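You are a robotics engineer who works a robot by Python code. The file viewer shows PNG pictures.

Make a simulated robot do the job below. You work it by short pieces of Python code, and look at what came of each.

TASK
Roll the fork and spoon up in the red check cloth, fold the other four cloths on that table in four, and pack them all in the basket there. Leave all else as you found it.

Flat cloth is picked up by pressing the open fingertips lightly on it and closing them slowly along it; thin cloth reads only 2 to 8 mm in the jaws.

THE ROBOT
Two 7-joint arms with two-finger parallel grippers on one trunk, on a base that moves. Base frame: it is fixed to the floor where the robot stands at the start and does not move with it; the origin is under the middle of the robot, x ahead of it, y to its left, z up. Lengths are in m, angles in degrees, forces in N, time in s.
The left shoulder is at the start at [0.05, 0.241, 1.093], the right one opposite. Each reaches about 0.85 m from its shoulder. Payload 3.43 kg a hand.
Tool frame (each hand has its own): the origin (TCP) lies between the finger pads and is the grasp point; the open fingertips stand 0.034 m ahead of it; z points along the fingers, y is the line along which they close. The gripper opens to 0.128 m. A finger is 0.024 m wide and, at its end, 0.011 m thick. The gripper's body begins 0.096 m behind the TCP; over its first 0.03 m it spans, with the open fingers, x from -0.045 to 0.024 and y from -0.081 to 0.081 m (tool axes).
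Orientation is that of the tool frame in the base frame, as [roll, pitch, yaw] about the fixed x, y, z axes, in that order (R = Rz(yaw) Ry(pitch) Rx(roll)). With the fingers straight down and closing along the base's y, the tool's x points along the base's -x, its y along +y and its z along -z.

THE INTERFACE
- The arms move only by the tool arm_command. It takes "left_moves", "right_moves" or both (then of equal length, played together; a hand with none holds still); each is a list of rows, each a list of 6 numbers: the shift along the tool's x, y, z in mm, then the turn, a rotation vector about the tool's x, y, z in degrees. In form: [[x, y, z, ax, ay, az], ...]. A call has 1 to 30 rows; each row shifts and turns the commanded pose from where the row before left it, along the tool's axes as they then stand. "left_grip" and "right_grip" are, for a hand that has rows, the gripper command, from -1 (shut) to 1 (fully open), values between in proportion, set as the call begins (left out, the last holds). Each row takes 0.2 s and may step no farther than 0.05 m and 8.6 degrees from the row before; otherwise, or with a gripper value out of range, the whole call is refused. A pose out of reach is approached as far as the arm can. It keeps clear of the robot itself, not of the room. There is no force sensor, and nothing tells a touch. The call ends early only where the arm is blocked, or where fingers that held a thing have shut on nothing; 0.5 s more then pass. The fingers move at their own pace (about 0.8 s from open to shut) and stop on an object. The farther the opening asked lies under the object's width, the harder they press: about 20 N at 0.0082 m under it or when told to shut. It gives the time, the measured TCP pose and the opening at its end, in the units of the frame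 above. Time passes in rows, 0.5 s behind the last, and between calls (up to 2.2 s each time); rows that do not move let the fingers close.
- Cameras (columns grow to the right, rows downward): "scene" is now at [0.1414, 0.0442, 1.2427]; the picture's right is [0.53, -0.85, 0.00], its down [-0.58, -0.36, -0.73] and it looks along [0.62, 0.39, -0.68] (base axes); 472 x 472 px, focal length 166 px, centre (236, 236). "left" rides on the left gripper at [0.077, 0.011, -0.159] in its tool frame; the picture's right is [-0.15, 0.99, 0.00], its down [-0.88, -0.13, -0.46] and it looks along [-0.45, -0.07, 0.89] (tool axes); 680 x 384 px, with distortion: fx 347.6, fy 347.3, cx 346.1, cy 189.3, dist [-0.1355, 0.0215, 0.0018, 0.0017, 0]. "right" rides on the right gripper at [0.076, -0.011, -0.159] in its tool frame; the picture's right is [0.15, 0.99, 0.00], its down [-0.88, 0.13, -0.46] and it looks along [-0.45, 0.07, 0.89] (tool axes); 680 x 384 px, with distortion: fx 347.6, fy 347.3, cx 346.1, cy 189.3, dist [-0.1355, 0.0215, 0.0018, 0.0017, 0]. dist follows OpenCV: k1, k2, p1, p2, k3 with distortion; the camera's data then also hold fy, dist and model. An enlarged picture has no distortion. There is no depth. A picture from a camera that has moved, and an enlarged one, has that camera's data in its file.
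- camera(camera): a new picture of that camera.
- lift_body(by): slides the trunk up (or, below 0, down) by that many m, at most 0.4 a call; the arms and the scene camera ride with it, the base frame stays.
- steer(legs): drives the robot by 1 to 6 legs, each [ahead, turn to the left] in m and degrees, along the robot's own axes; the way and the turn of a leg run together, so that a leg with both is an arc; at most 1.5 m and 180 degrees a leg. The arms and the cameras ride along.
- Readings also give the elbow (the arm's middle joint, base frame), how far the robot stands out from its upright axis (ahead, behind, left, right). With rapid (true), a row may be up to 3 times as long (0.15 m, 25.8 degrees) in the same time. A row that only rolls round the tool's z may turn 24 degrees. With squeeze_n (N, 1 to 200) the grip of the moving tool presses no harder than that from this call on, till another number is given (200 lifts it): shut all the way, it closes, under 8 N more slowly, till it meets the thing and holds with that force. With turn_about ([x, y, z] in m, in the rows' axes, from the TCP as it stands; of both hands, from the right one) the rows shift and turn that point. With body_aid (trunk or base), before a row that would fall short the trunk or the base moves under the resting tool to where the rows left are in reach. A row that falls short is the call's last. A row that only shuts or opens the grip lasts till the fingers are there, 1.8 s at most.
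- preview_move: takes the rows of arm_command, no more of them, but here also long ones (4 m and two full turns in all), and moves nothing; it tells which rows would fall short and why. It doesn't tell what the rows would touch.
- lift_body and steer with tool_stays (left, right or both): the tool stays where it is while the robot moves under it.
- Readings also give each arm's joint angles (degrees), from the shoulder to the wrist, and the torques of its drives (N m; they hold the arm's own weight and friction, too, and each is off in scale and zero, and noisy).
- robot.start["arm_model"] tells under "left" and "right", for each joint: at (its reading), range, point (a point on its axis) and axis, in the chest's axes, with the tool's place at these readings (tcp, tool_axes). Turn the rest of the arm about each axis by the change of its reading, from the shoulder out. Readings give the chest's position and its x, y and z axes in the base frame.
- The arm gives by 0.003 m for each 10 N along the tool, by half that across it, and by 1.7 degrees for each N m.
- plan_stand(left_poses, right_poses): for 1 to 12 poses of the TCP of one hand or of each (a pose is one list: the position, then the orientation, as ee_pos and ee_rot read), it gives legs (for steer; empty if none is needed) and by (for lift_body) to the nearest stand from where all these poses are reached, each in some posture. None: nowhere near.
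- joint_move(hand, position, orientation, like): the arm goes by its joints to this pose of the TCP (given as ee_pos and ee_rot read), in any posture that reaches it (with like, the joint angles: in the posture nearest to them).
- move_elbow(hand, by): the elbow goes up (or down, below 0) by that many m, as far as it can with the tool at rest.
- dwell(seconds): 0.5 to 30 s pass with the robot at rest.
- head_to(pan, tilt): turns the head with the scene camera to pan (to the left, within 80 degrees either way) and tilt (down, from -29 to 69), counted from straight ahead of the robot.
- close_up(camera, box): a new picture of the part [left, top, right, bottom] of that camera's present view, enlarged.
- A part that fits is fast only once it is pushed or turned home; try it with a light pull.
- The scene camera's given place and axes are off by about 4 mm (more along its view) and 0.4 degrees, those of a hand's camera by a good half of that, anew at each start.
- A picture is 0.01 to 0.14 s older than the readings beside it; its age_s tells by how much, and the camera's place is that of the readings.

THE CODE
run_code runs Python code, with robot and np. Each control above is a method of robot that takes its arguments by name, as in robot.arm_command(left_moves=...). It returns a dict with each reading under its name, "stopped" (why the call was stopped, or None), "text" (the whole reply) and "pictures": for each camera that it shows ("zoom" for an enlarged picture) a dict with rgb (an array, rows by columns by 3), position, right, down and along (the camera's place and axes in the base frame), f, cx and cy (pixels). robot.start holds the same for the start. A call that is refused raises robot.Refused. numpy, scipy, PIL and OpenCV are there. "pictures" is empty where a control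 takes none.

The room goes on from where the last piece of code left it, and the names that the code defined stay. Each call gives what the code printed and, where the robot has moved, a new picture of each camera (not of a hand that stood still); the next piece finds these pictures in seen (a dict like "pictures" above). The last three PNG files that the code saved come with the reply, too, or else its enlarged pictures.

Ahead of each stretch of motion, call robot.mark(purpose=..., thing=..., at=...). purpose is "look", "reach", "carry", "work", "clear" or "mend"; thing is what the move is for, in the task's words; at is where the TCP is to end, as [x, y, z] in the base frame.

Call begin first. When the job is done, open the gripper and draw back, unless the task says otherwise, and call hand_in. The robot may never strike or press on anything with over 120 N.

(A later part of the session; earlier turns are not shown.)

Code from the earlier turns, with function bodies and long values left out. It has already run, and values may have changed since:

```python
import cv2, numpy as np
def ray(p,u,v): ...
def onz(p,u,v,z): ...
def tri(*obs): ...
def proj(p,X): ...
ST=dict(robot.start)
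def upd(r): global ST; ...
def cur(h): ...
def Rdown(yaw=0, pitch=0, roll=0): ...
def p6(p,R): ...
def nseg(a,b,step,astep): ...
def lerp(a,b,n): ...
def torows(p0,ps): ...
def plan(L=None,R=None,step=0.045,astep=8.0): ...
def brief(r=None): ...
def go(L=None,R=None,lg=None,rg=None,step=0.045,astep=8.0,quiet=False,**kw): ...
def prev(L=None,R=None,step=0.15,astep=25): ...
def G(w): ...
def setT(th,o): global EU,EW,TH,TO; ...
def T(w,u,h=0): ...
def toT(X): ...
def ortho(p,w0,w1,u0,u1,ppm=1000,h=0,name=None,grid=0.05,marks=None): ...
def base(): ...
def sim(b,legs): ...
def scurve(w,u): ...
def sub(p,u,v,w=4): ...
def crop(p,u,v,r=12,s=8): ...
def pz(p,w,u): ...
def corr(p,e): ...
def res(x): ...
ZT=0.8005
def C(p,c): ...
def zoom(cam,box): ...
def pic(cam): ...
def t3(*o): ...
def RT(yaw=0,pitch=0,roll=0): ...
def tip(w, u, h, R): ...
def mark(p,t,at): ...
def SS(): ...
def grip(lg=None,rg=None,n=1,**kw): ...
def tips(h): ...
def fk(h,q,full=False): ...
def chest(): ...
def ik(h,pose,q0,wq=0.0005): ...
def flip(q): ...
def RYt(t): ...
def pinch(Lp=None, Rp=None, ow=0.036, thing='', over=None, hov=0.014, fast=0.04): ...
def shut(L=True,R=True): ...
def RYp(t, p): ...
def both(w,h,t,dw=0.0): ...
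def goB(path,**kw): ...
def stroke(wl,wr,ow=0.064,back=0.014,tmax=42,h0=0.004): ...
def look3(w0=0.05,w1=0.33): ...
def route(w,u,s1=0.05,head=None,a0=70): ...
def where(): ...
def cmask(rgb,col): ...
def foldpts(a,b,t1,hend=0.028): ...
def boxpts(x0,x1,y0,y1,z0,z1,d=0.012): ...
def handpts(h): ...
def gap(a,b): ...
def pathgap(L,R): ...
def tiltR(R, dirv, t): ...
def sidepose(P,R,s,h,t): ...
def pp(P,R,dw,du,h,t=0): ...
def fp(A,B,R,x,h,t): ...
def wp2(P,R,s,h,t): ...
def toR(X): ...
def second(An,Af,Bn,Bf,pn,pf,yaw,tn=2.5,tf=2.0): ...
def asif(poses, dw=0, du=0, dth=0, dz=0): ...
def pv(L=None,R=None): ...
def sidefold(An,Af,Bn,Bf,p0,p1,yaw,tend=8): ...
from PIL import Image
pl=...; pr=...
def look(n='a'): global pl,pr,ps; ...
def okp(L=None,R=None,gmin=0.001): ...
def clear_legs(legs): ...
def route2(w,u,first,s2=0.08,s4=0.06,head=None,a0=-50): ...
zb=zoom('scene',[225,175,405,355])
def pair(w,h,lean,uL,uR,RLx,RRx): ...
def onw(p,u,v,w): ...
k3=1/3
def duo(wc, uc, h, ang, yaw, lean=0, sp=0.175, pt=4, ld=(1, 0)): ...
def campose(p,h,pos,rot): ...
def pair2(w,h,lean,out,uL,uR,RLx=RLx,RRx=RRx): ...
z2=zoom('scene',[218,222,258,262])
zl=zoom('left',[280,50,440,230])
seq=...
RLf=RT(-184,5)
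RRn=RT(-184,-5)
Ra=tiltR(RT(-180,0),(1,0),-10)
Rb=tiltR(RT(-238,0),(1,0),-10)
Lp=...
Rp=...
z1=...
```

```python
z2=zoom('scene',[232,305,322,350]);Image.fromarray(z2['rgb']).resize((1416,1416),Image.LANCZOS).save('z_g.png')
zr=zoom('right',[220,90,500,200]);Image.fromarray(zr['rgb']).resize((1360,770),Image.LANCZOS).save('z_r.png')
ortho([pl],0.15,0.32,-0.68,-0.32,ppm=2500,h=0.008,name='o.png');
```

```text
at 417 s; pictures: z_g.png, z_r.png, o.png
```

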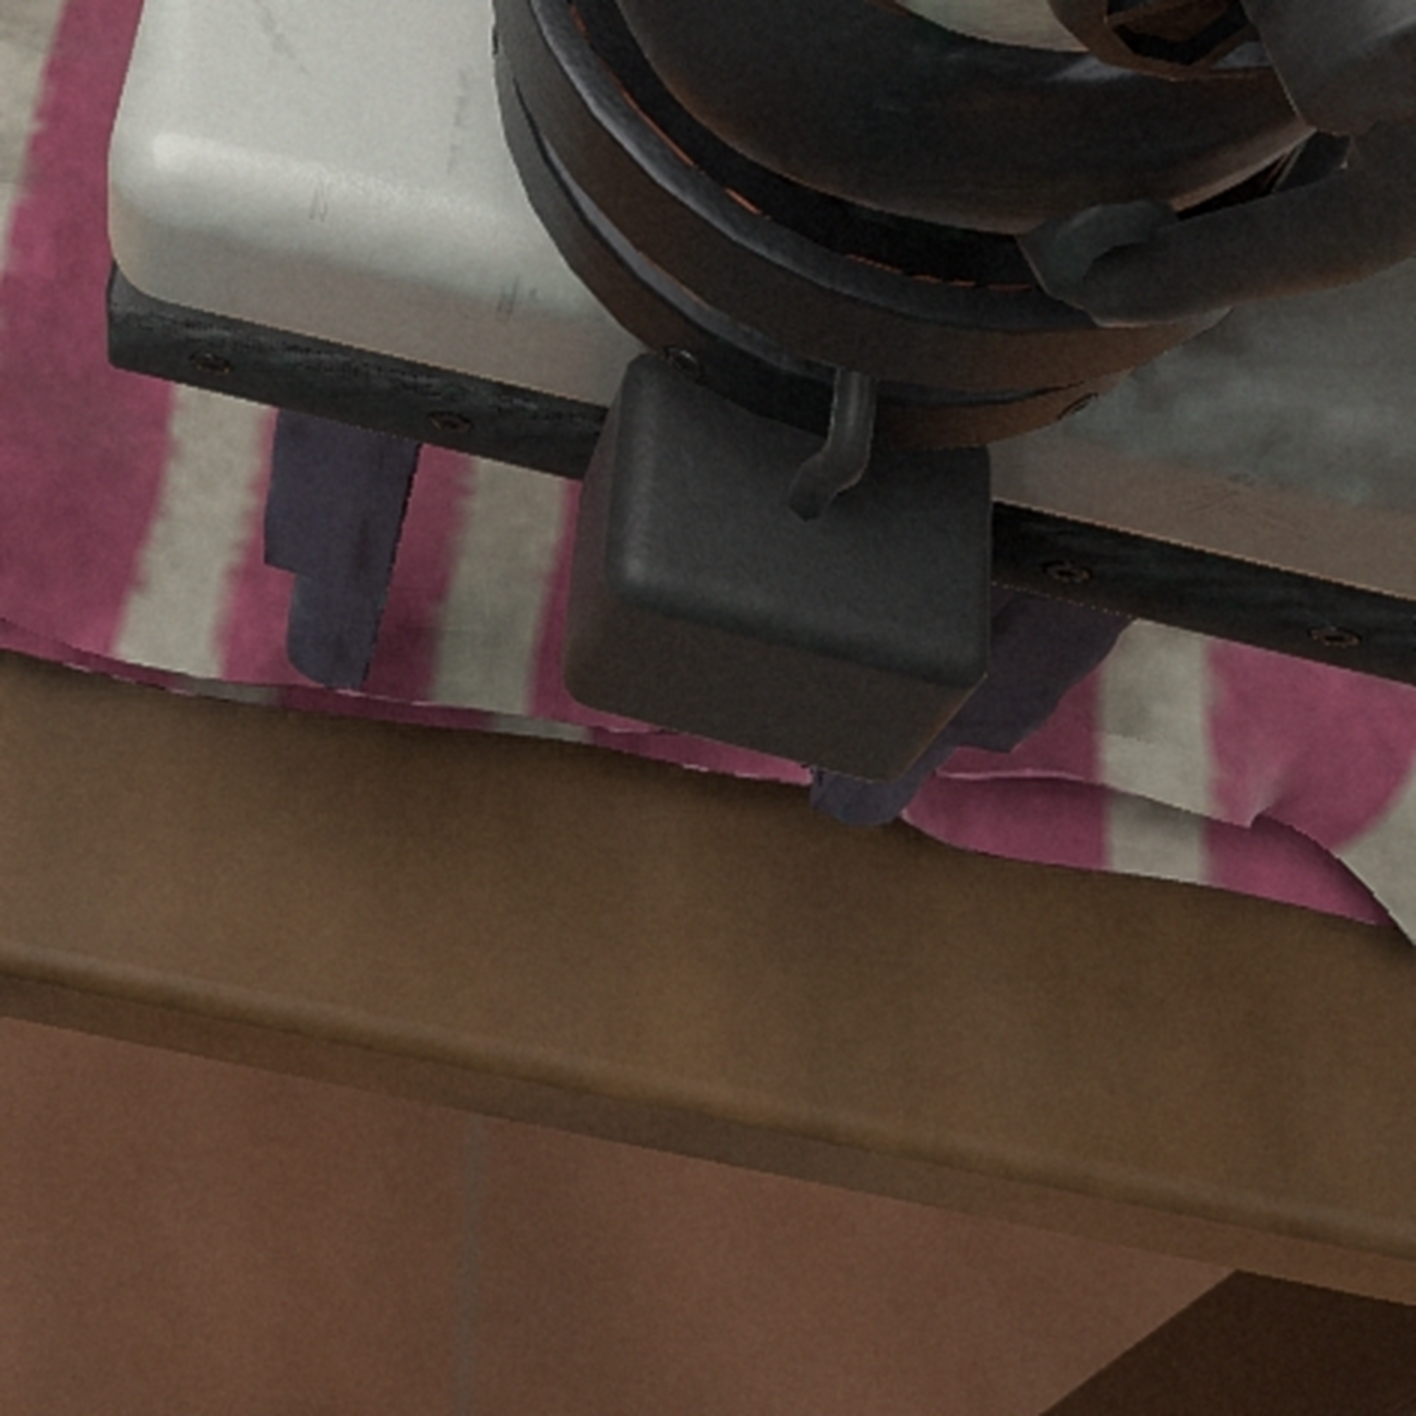

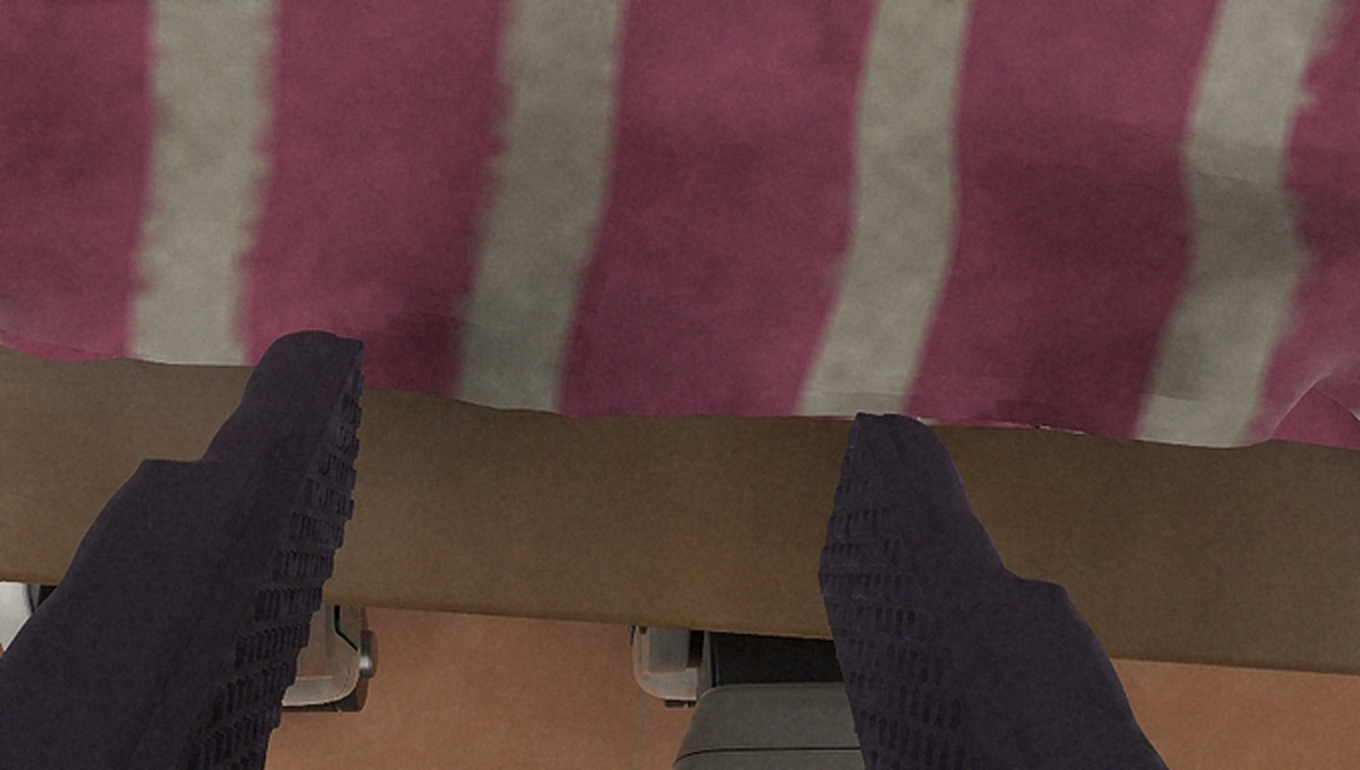

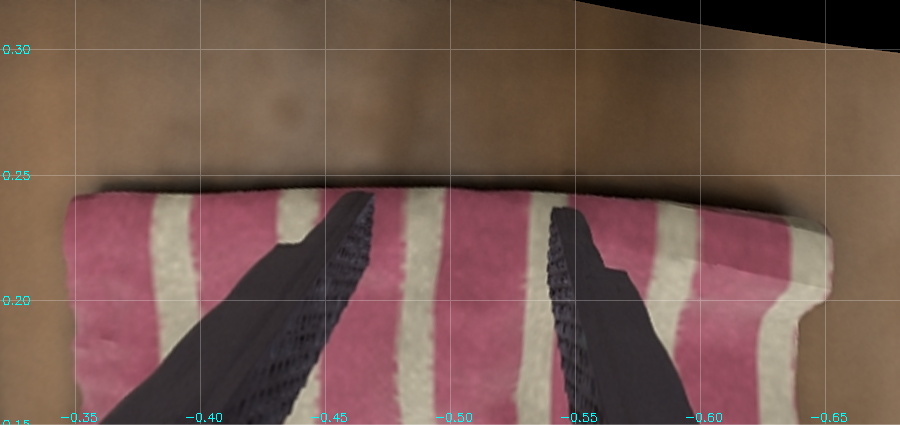

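```python
for nm,a,b in [('top s5 L',(112,654),(130,357)),('top s5 R',(220,679),(247,366)),('top s4 L',(430,702),(457,401)),('top s4 R',(528,716),(557,411)),('top s2 L',(1100,778),(1137,439)),('top s2 R',(1218,816),(1244,446))]:
    print(nm,t3((z2,a[0]*k3,a[1]*k3),(zr,b[0]/2,b[1]/2)))
for nm,a in [('bot s5 L',(175,690)),('bot s5 R',(278,705)),('bot s4 L',(490,732)),('bot s4 R',(592,744)),('bot s3 L',(805,785)),('bot s3 R',(905,820)),('bot s2 L',(1110,872))]:
    print(nm,toT(onz(z2,a[0]*k3,a[1]*k3,ZT+0.003)),toT(onz(z2,a[0]*k3,a[1]*k3,ZT+0.009)))
print(toT(onz(z1,128*0.4,708*0.4,ZT+0.003)),toT(onz(z1,1000*0.4,872*0.4,ZT+0.005)))
```

```text
top s5 L (array([ 0.0453, -0.4234,  0.0075]), [0.0005, 0.0005])
top s5 R (array([ 0.045 , -0.4401,  0.0067]), [0.0004, 0.0004])
top s4 L (array([ 0.0443, -0.4713,  0.0152]), [0.0003, 0.0003])
top s4 R (array([ 0.0443, -0.4855,  0.0168]), [0.0002, 0.0002])
top s2 L (array([ 0.0479, -0.566 ,  0.0232]), [0.0001, 0.0001])
top s2 R (array([ 0.047 , -0.583 ,  0.0195]), [0.0002, 0.0002])
bot s5 L [ 0.0437 -0.4331  0.003 ] [ 0.0416 -0.4332  0.009 ]
bot s5 R [ 0.0443 -0.4489  0.003 ] [ 0.0422 -0.4488  0.009 ]
bot s4 L [ 0.046  -0.4812  0.003 ] [ 0.0439 -0.4806  0.009 ]
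bot s4 R [ 0.047  -0.4966  0.003 ] [ 0.0449 -0.4958  0.009 ]
bot s3 L [ 0.0468 -0.5283  0.003 ] [ 0.0447 -0.527   0.009 ]
bot s3 R [ 0.0446 -0.5428  0.003 ] [ 0.0424 -0.5414  0.009 ]
bot s2 L [ 0.0427 -0.5721  0.003 ] [ 0.0406 -0.5702  0.009 ]
[ 0.0427 -0.3564  0.003 ] [ 0.0418 -0.6326  0.005 ]
at 417 s; pictures: none, as the robot has not moved
```

```python
RRn=RT(-182,-5);RLf=RT(-182,5);Rt=tiltR(RRn,(0,1),2.5)
Rp=[tip(0.029,-0.492,0.02,Rt),tip(0.029,-0.492,0.0078,Rt),tip(0.062,-0.493,0.0075,Rt),tip(0.062,-0.493,0.0002,RRn)]
Lp=[tip(0.229,-0.498,0.016,RLf),tip(0.229,-0.498,0.0006,RLf),tip(0.229,-0.498,0.0006,RLf),tip(0.229,-0.498,0.0004,RLf)]
if okp(Lp,Rp):
    mark('reach','pink cloth',Rp[-1])
    go(L=Lp,R=Rp,step=[0.014,0.008,0.012,0.005],lg=G(0.052),rg=G(0.05));print(tips('left'),tips('right'))
    look();z2=zoom('scene',[232,295,322,350]);Image.fromarray(z2['rgb']).resize((1180,1180),Image.LANCZOS).save('z_g.png')
```

```text
[0.051, 0.053, 0.021, 0.019] every row is in reach
t 419.1 stop None | L [0.7869, -0.4399, 0.8367] [179.8, 4.8, 10.1] 0.0517 | R [0.6156, -0.4699, 0.8362] [180.0, -5.0, 10.1] 0.0494
[ 0.2298 -0.4982  0.0023] [ 0.0618 -0.4925  0.0018]
at 419 s; pictures: scene, right, left, a_l.png, a_r.png, z_g.png
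```

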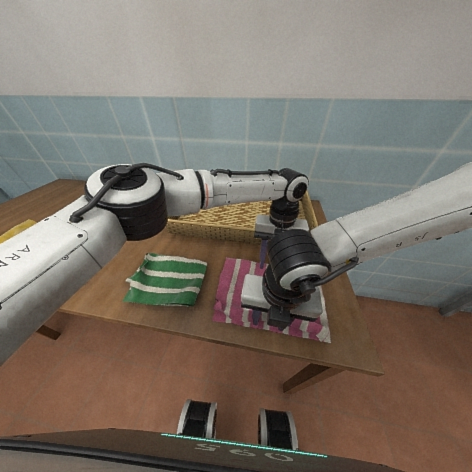

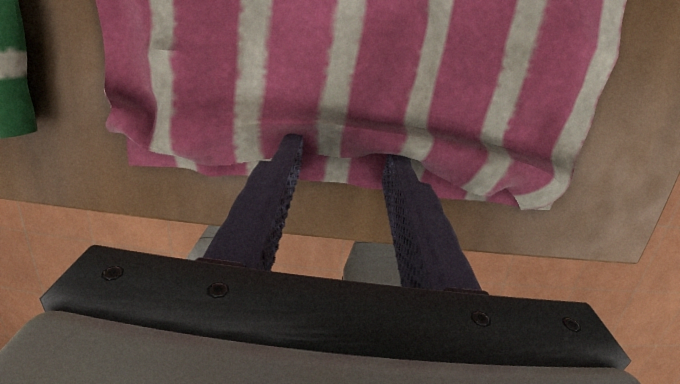

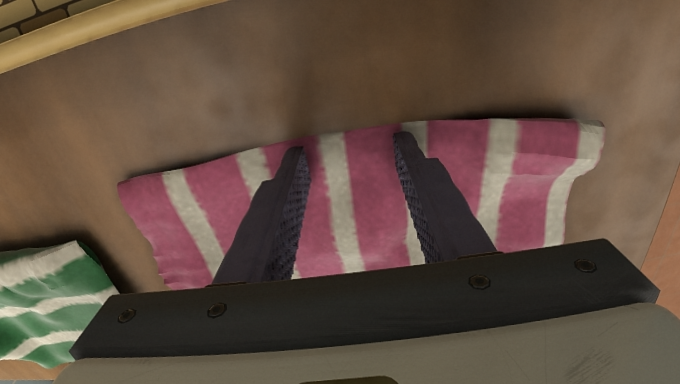

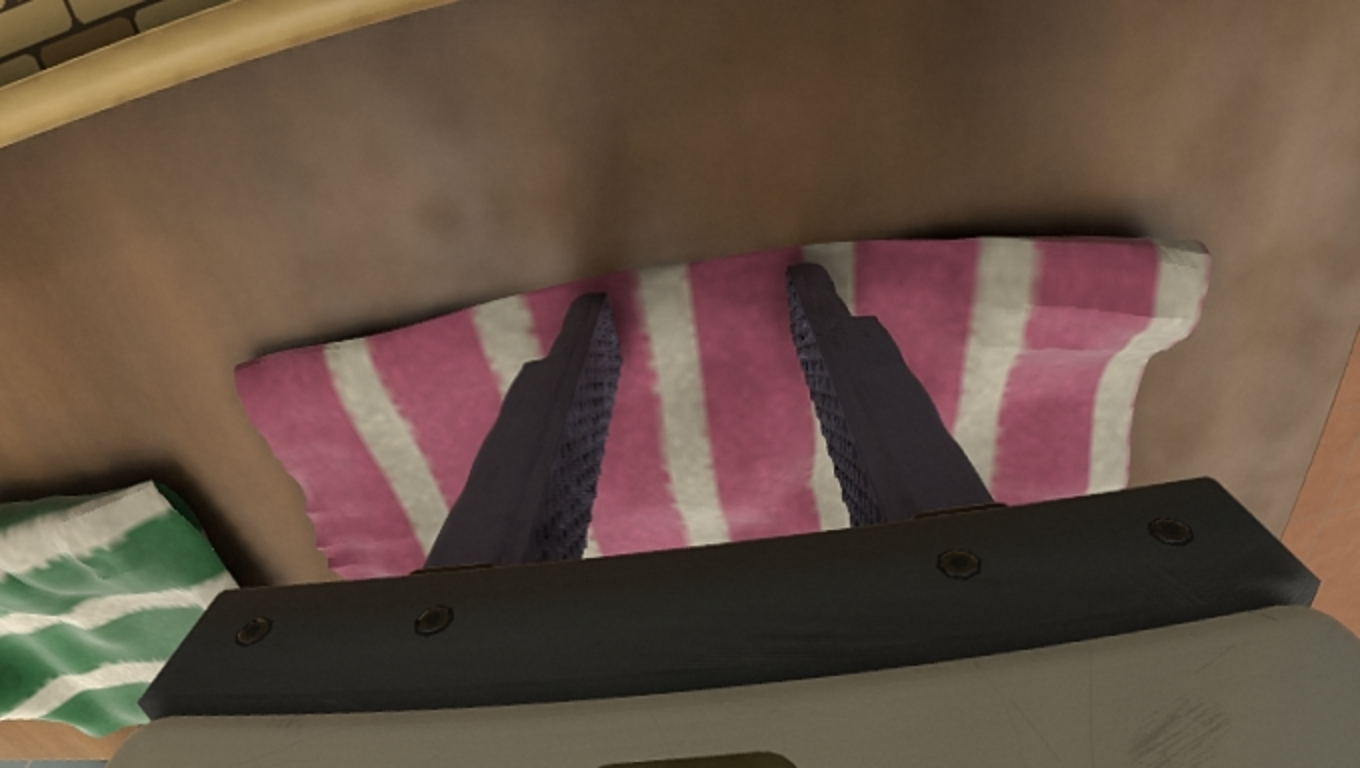

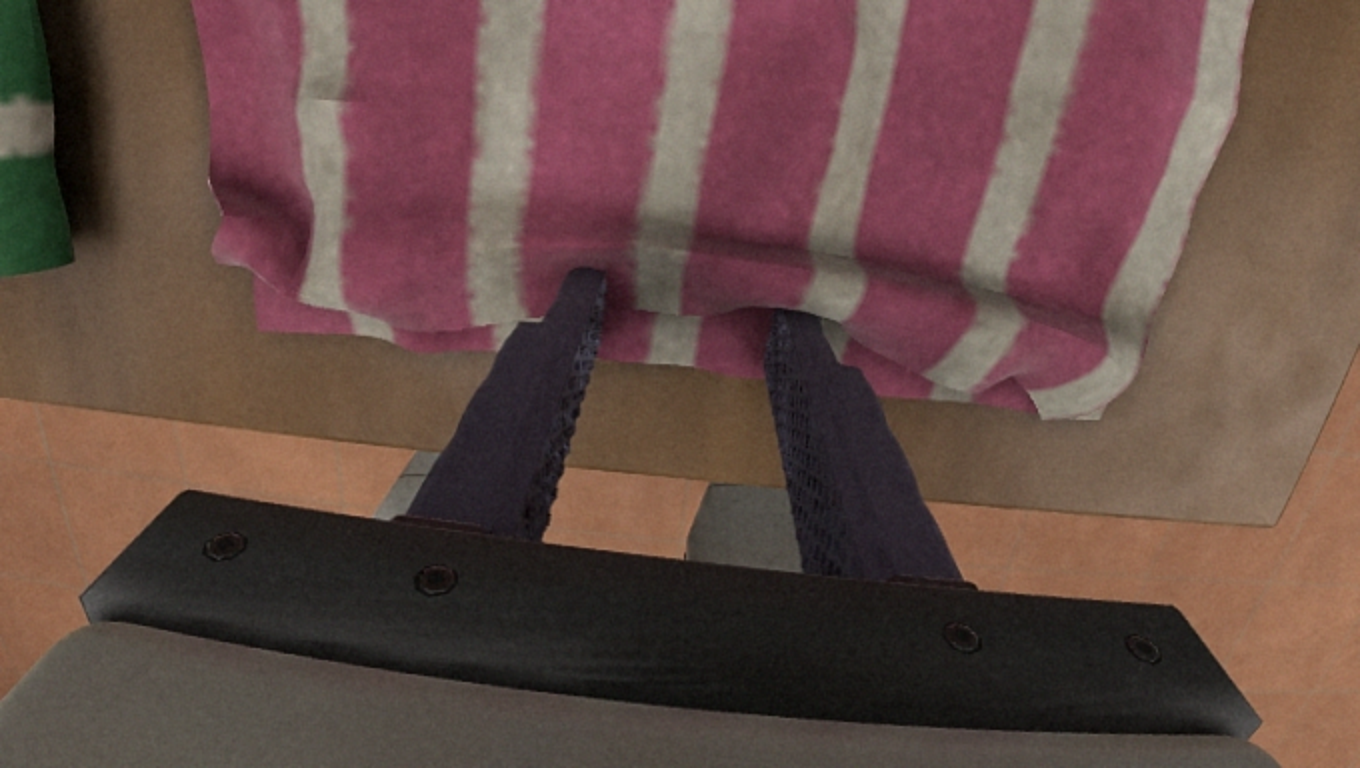

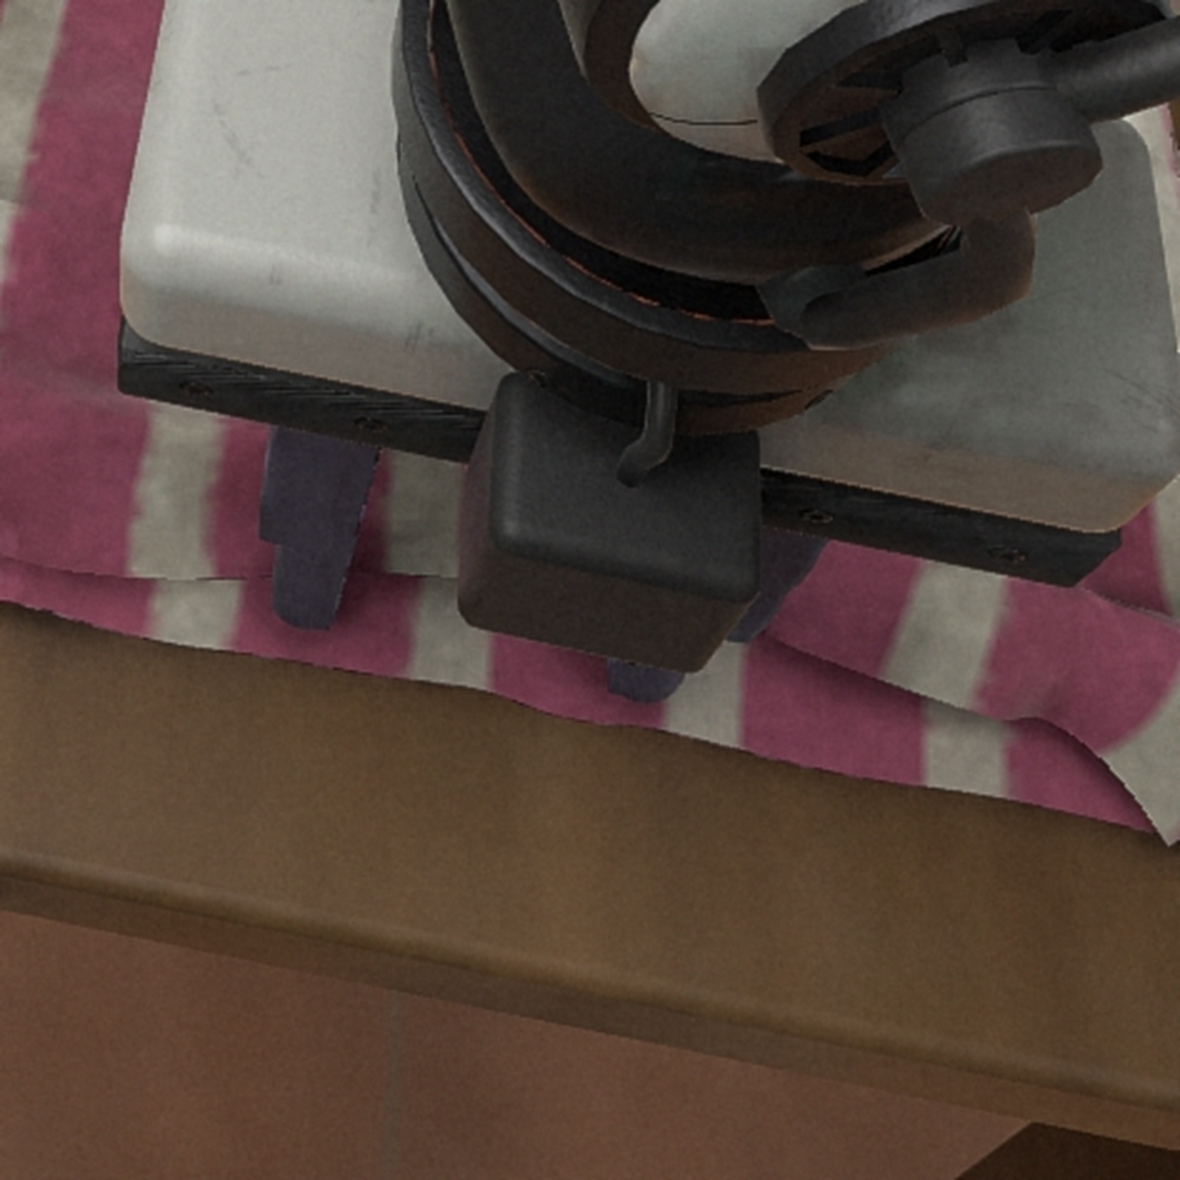

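```python
mark('work','pink cloth',tip(0.07,-0.493,0.06,RRn))
shut();grip(-1,-1,squeeze_n=20)
Rp=[tip(0.064,-0.493,0.03,RRn),tip(0.068,-0.493,0.07,RRn)]
Lp=[tip(0.233,-0.498,0.03,RLf),tip(0.239,-0.498,0.07,RLf)]
if max(ST['left_grip_width'],ST['right_grip_width'])<0.013 and okp(Lp,Rp): go(L=Lp,R=Rp,step=0.016)
look();z2=zoom('scene',[215,255,335,365]);Image.fromarray(z2['rgb']).resize((1180,1180),Image.LANCZOS).save('z_g.png')
```

```text
t 423.1 stop None | L [0.787, -0.4401, 0.8368] [179.6, 4.6, 10.1] 0.0116 | R [0.6161, -0.4695, 0.8361] [-179.9, -5.2, 9.9] 0.0112
t 423.9 stop None | L [0.7871, -0.4402, 0.8375] [179.9, 4.5, 10.2] 0.0084 | R [0.6164, -0.4698, 0.8365] [-180.0, -5.0, 9.8] 0.0049
[0.018, 0.022] every row is in reach
t 425.4 stop None | L [0.7957, -0.4376, 0.9019] [-179.9, 5.6, 9.8] 0.0044 | R [0.6217, -0.4693, 0.9032] [-180.0, -4.9, 9.8] 0.003
at 425 s; pictures: scene, right, left, a_l.png, a_r.png, z_g.png
```

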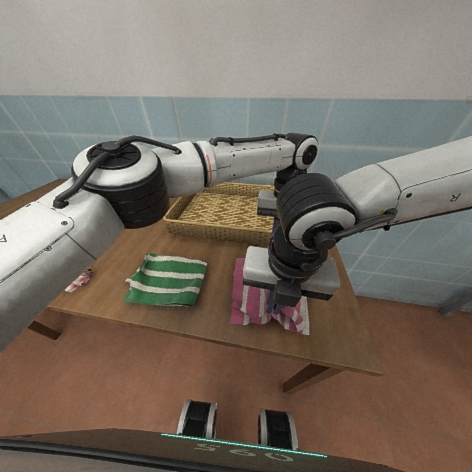

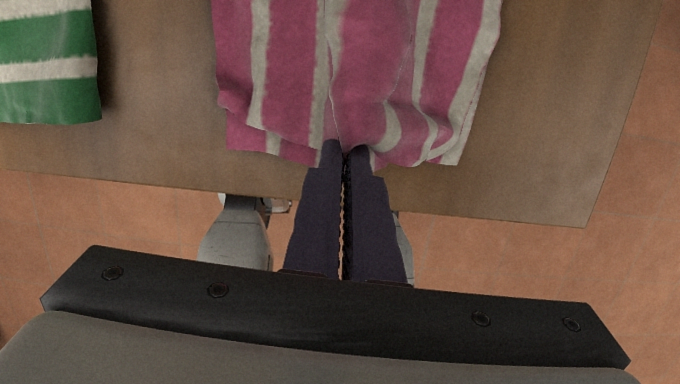

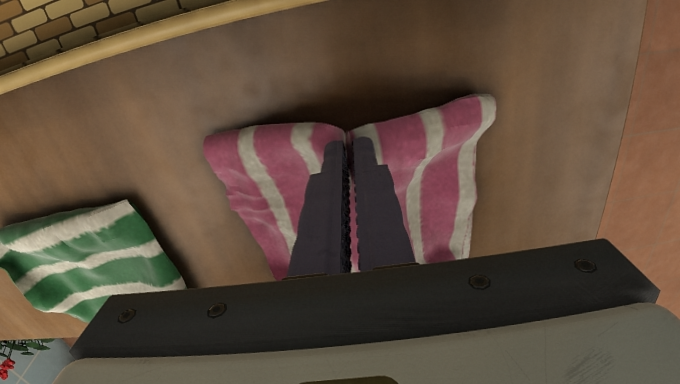

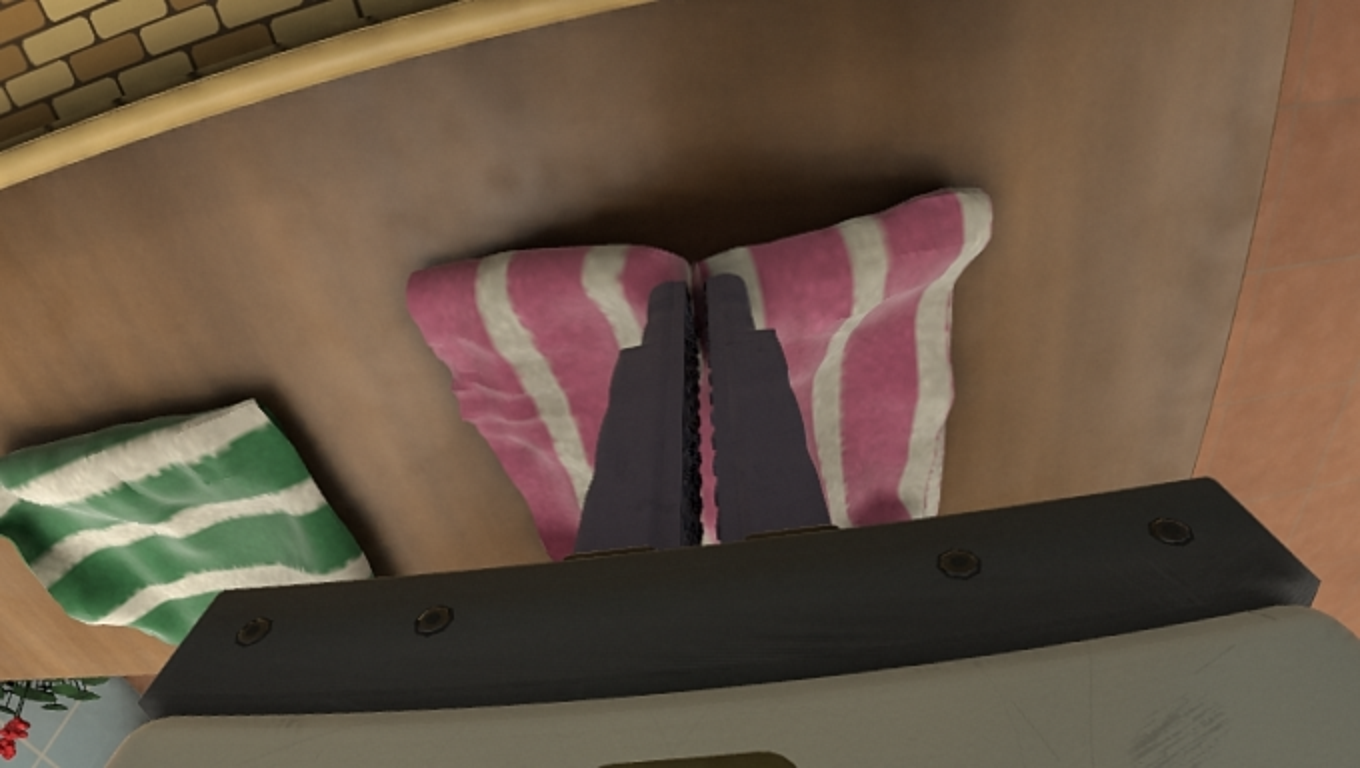

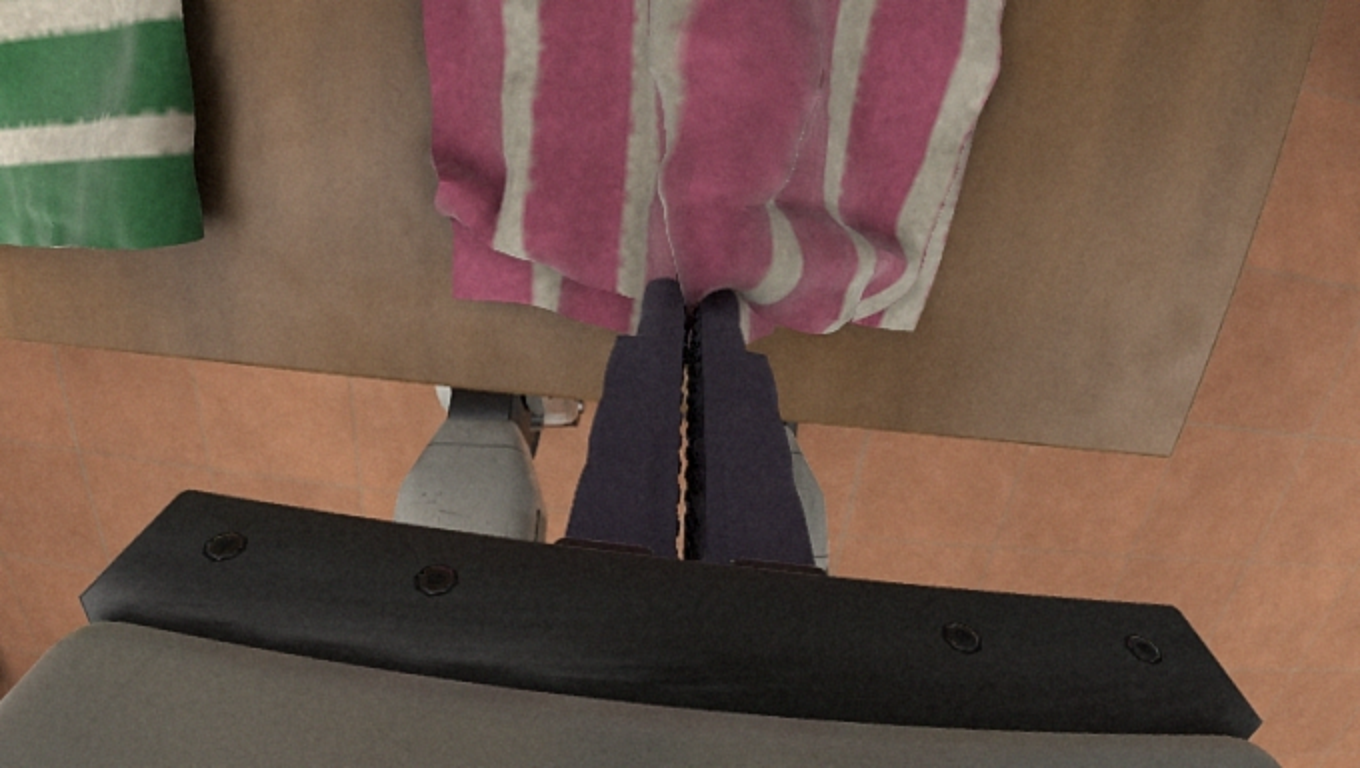

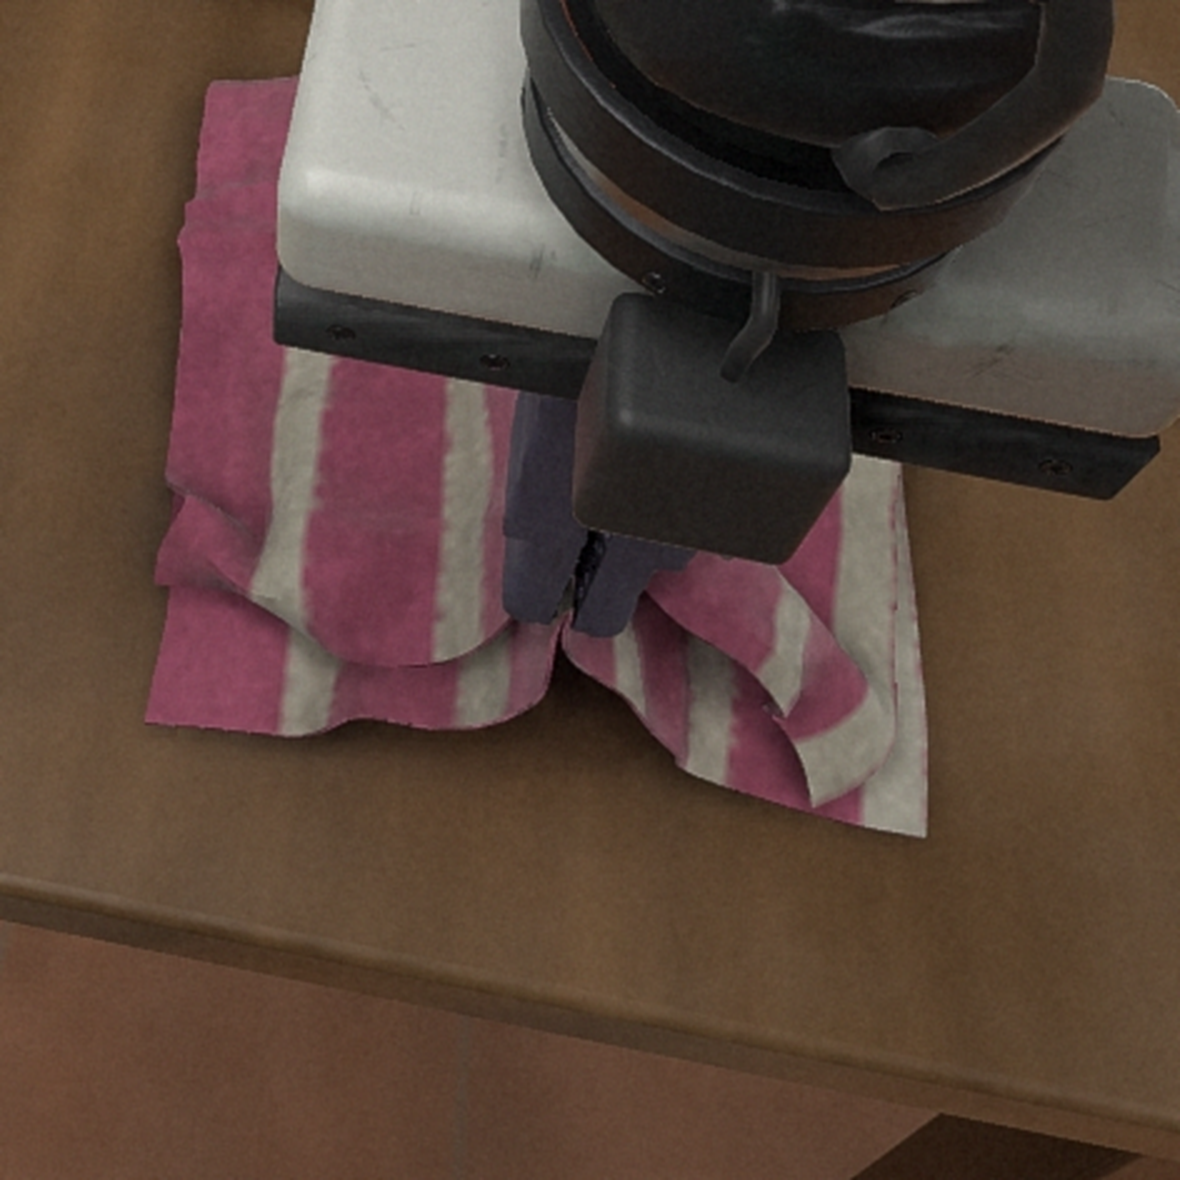

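```python
o1=ortho([zb],0.28,0.76,-0.72,-0.04,ppm=1400,h=0.064);o2=ortho([zb],0.28,0.76,-0.72,-0.04,ppm=1400,h=0.006)
Image.fromarray(np.hstack([o1,o2])).save('o.png')
def duoR(wc,uc,h,ang,yaw,lean=0,sp=0.17,pt=5,ld=(1,0)):
    # ang: direction from right hand to left hand, degrees from +w (0) to +u (90)
    d=np.array([np.cos(np.radians(ang)),np.sin(np.radians(ang))])*sp/2
    return tip(wc+d[0],uc+d[1],h,tiltR(RT(yaw,pt),ld,lean)),tip(wc-d[0],uc-d[1],h,tiltR(RT(yaw,-pt),ld,lean))
for dw in(0,0.06):
  for l0 in(-40,-50):
    seq=[(0.16,-0.497,0.13,3,-178,0),(0.19,-0.505,0.19,35,-145,-5),(0.26,-0.518,0.22,75,-105,-15),(0.40,-0.525,0.22,90,-90,-30),(0.54,-0.525,0.175,90,-90,l0),(0.55,-0.525,0.135,90,-90,l0),(0.48,-0.525,0.07,90,-90,l0+8),(0.405,-0.525,0.025,90,-90,-25)]
    PP=[duoR(*s) for s in seq];Lp=[p[0] for p in PP];Rp=[p[1] for p in PP]
    print(dw,l0,end=' ');okp(asif(Lp,dw=dw),asif(Rp,dw=dw))
```

```text
0 -40 [0.022, 0.017, 0.012, 0.021, 0.022, 0.022, 0.022, 0.022] left hand would fall short: row 10, 11, 12 (row 10: the arm is stretched; short by 0.06 m and 4.0 degrees; another posture of
0 -50 [0.022, 0.017, 0.012, 0.021, 0.022, 0.022, 0.022, 0.022] left hand would fall short: row 11 (row 11: the arm is stretched; short by 0.02 m and 0.0 degrees; another posture of the arm
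0.06 -40 [0.022, 0.017, 0.012, 0.021, 0.022, 0.022, 0.022, 0.022] every row is in reach
0.06 -50 [0.022, 0.017, 0.012, 0.021, 0.022, 0.022, 0.022, 0.022] every row is in reach
at 425 s; pictures: scene, o.png
```

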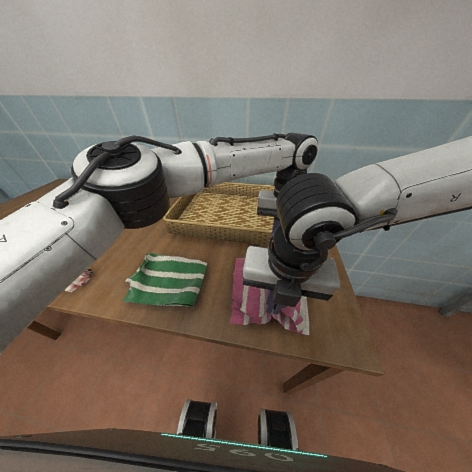

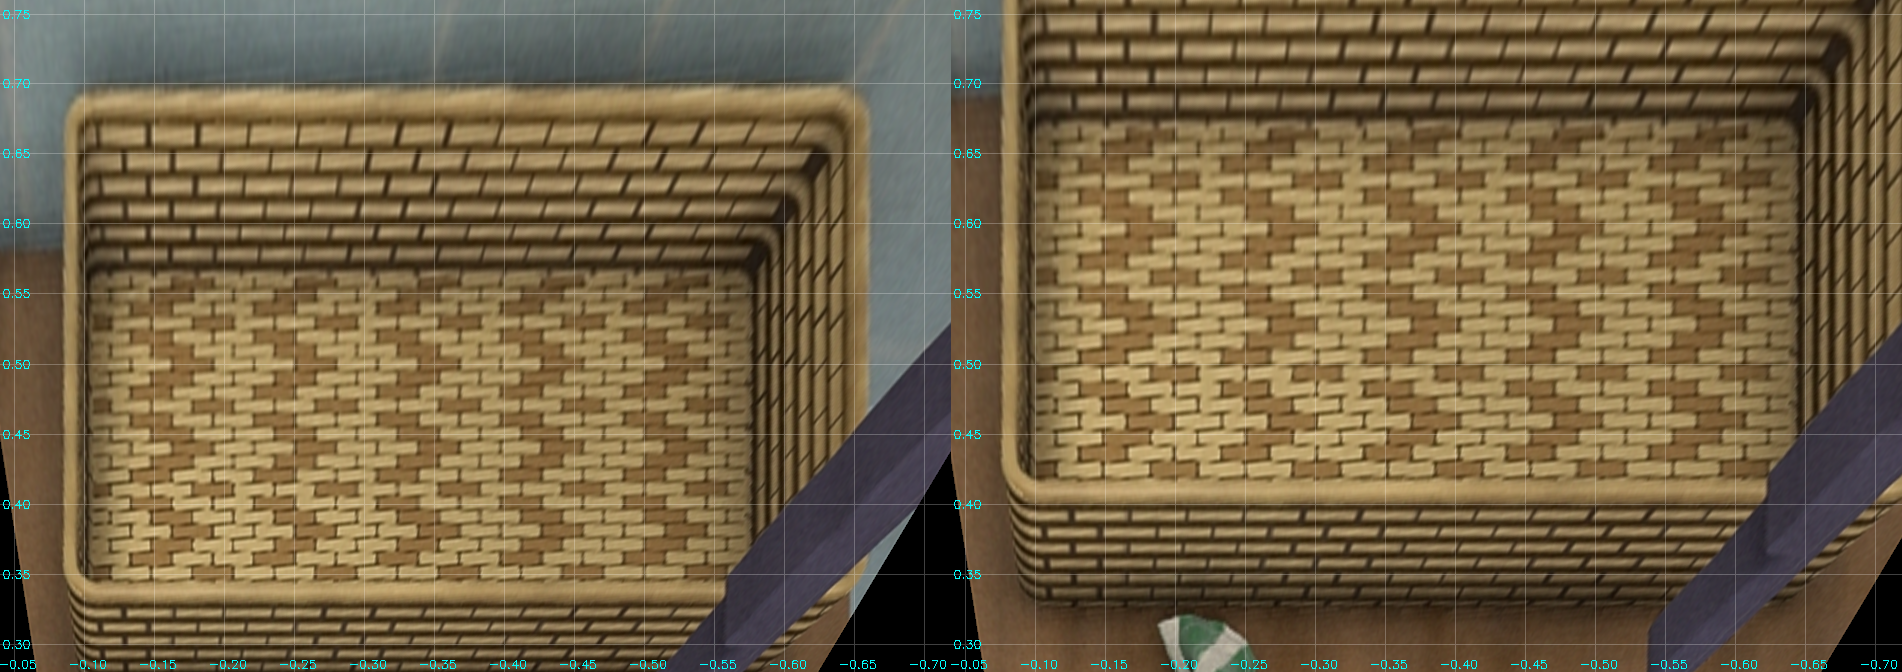

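```python
seq=[(0.157,-0.497,0.13,1,-180,0),(0.175,-0.505,0.185,33,-147,-4),(0.22,-0.518,0.215,72,-108,-12),(0.27,-0.525,0.225,90,-90,-20)]
PP=[duoR(*s) for s in seq];Lp=[p[0] for p in PP];Rp=[p[1] for p in PP]
if okp(Lp,Rp):
    mark('work','pink cloth',Lp[1])
    go(L=Lp,R=Rp,step=[0.02,0.03,0.03,0.03])
    mark('carry','pink cloth',T(0.39,-0.44,0.06))
    r=upd(robot.steer(legs=[[0.06,0]]));print(r['stopped']);where();brief();print(tips('left'),tips('right'))
    look();z2=zoom('scene',[215,175,345,305]);Image.fromarray(z2['rgb']).resize((1180,1180),Image.LANCZOS).save('z_g.png')
```

```text
[0.022, 0.016, 0.013, 0.021] every row is in reach
t 429.4 stop None | L [0.7995, -0.3756, 1.0564] [159.7, 4.8, 99.7] 0.0042 | R [0.8358, -0.5463, 1.0564] [159.6, -4.3, 103.9] 0.003
None
base [-0.2065 -0.4546] 5.2
t 430.8 stop None | L [0.8572, -0.357, 1.0573] [159.7, 4.8, 99.7] 0.0042 | R [0.8926, -0.5281, 1.057] [159.9, -4.3, 103.8] 0.003
[ 0.3301 -0.4346  0.225 ] [ 0.3296 -0.6034  0.2247]
at 432 s; pictures: scene, right, left, a_l.png, a_r.png, z_g.png
```

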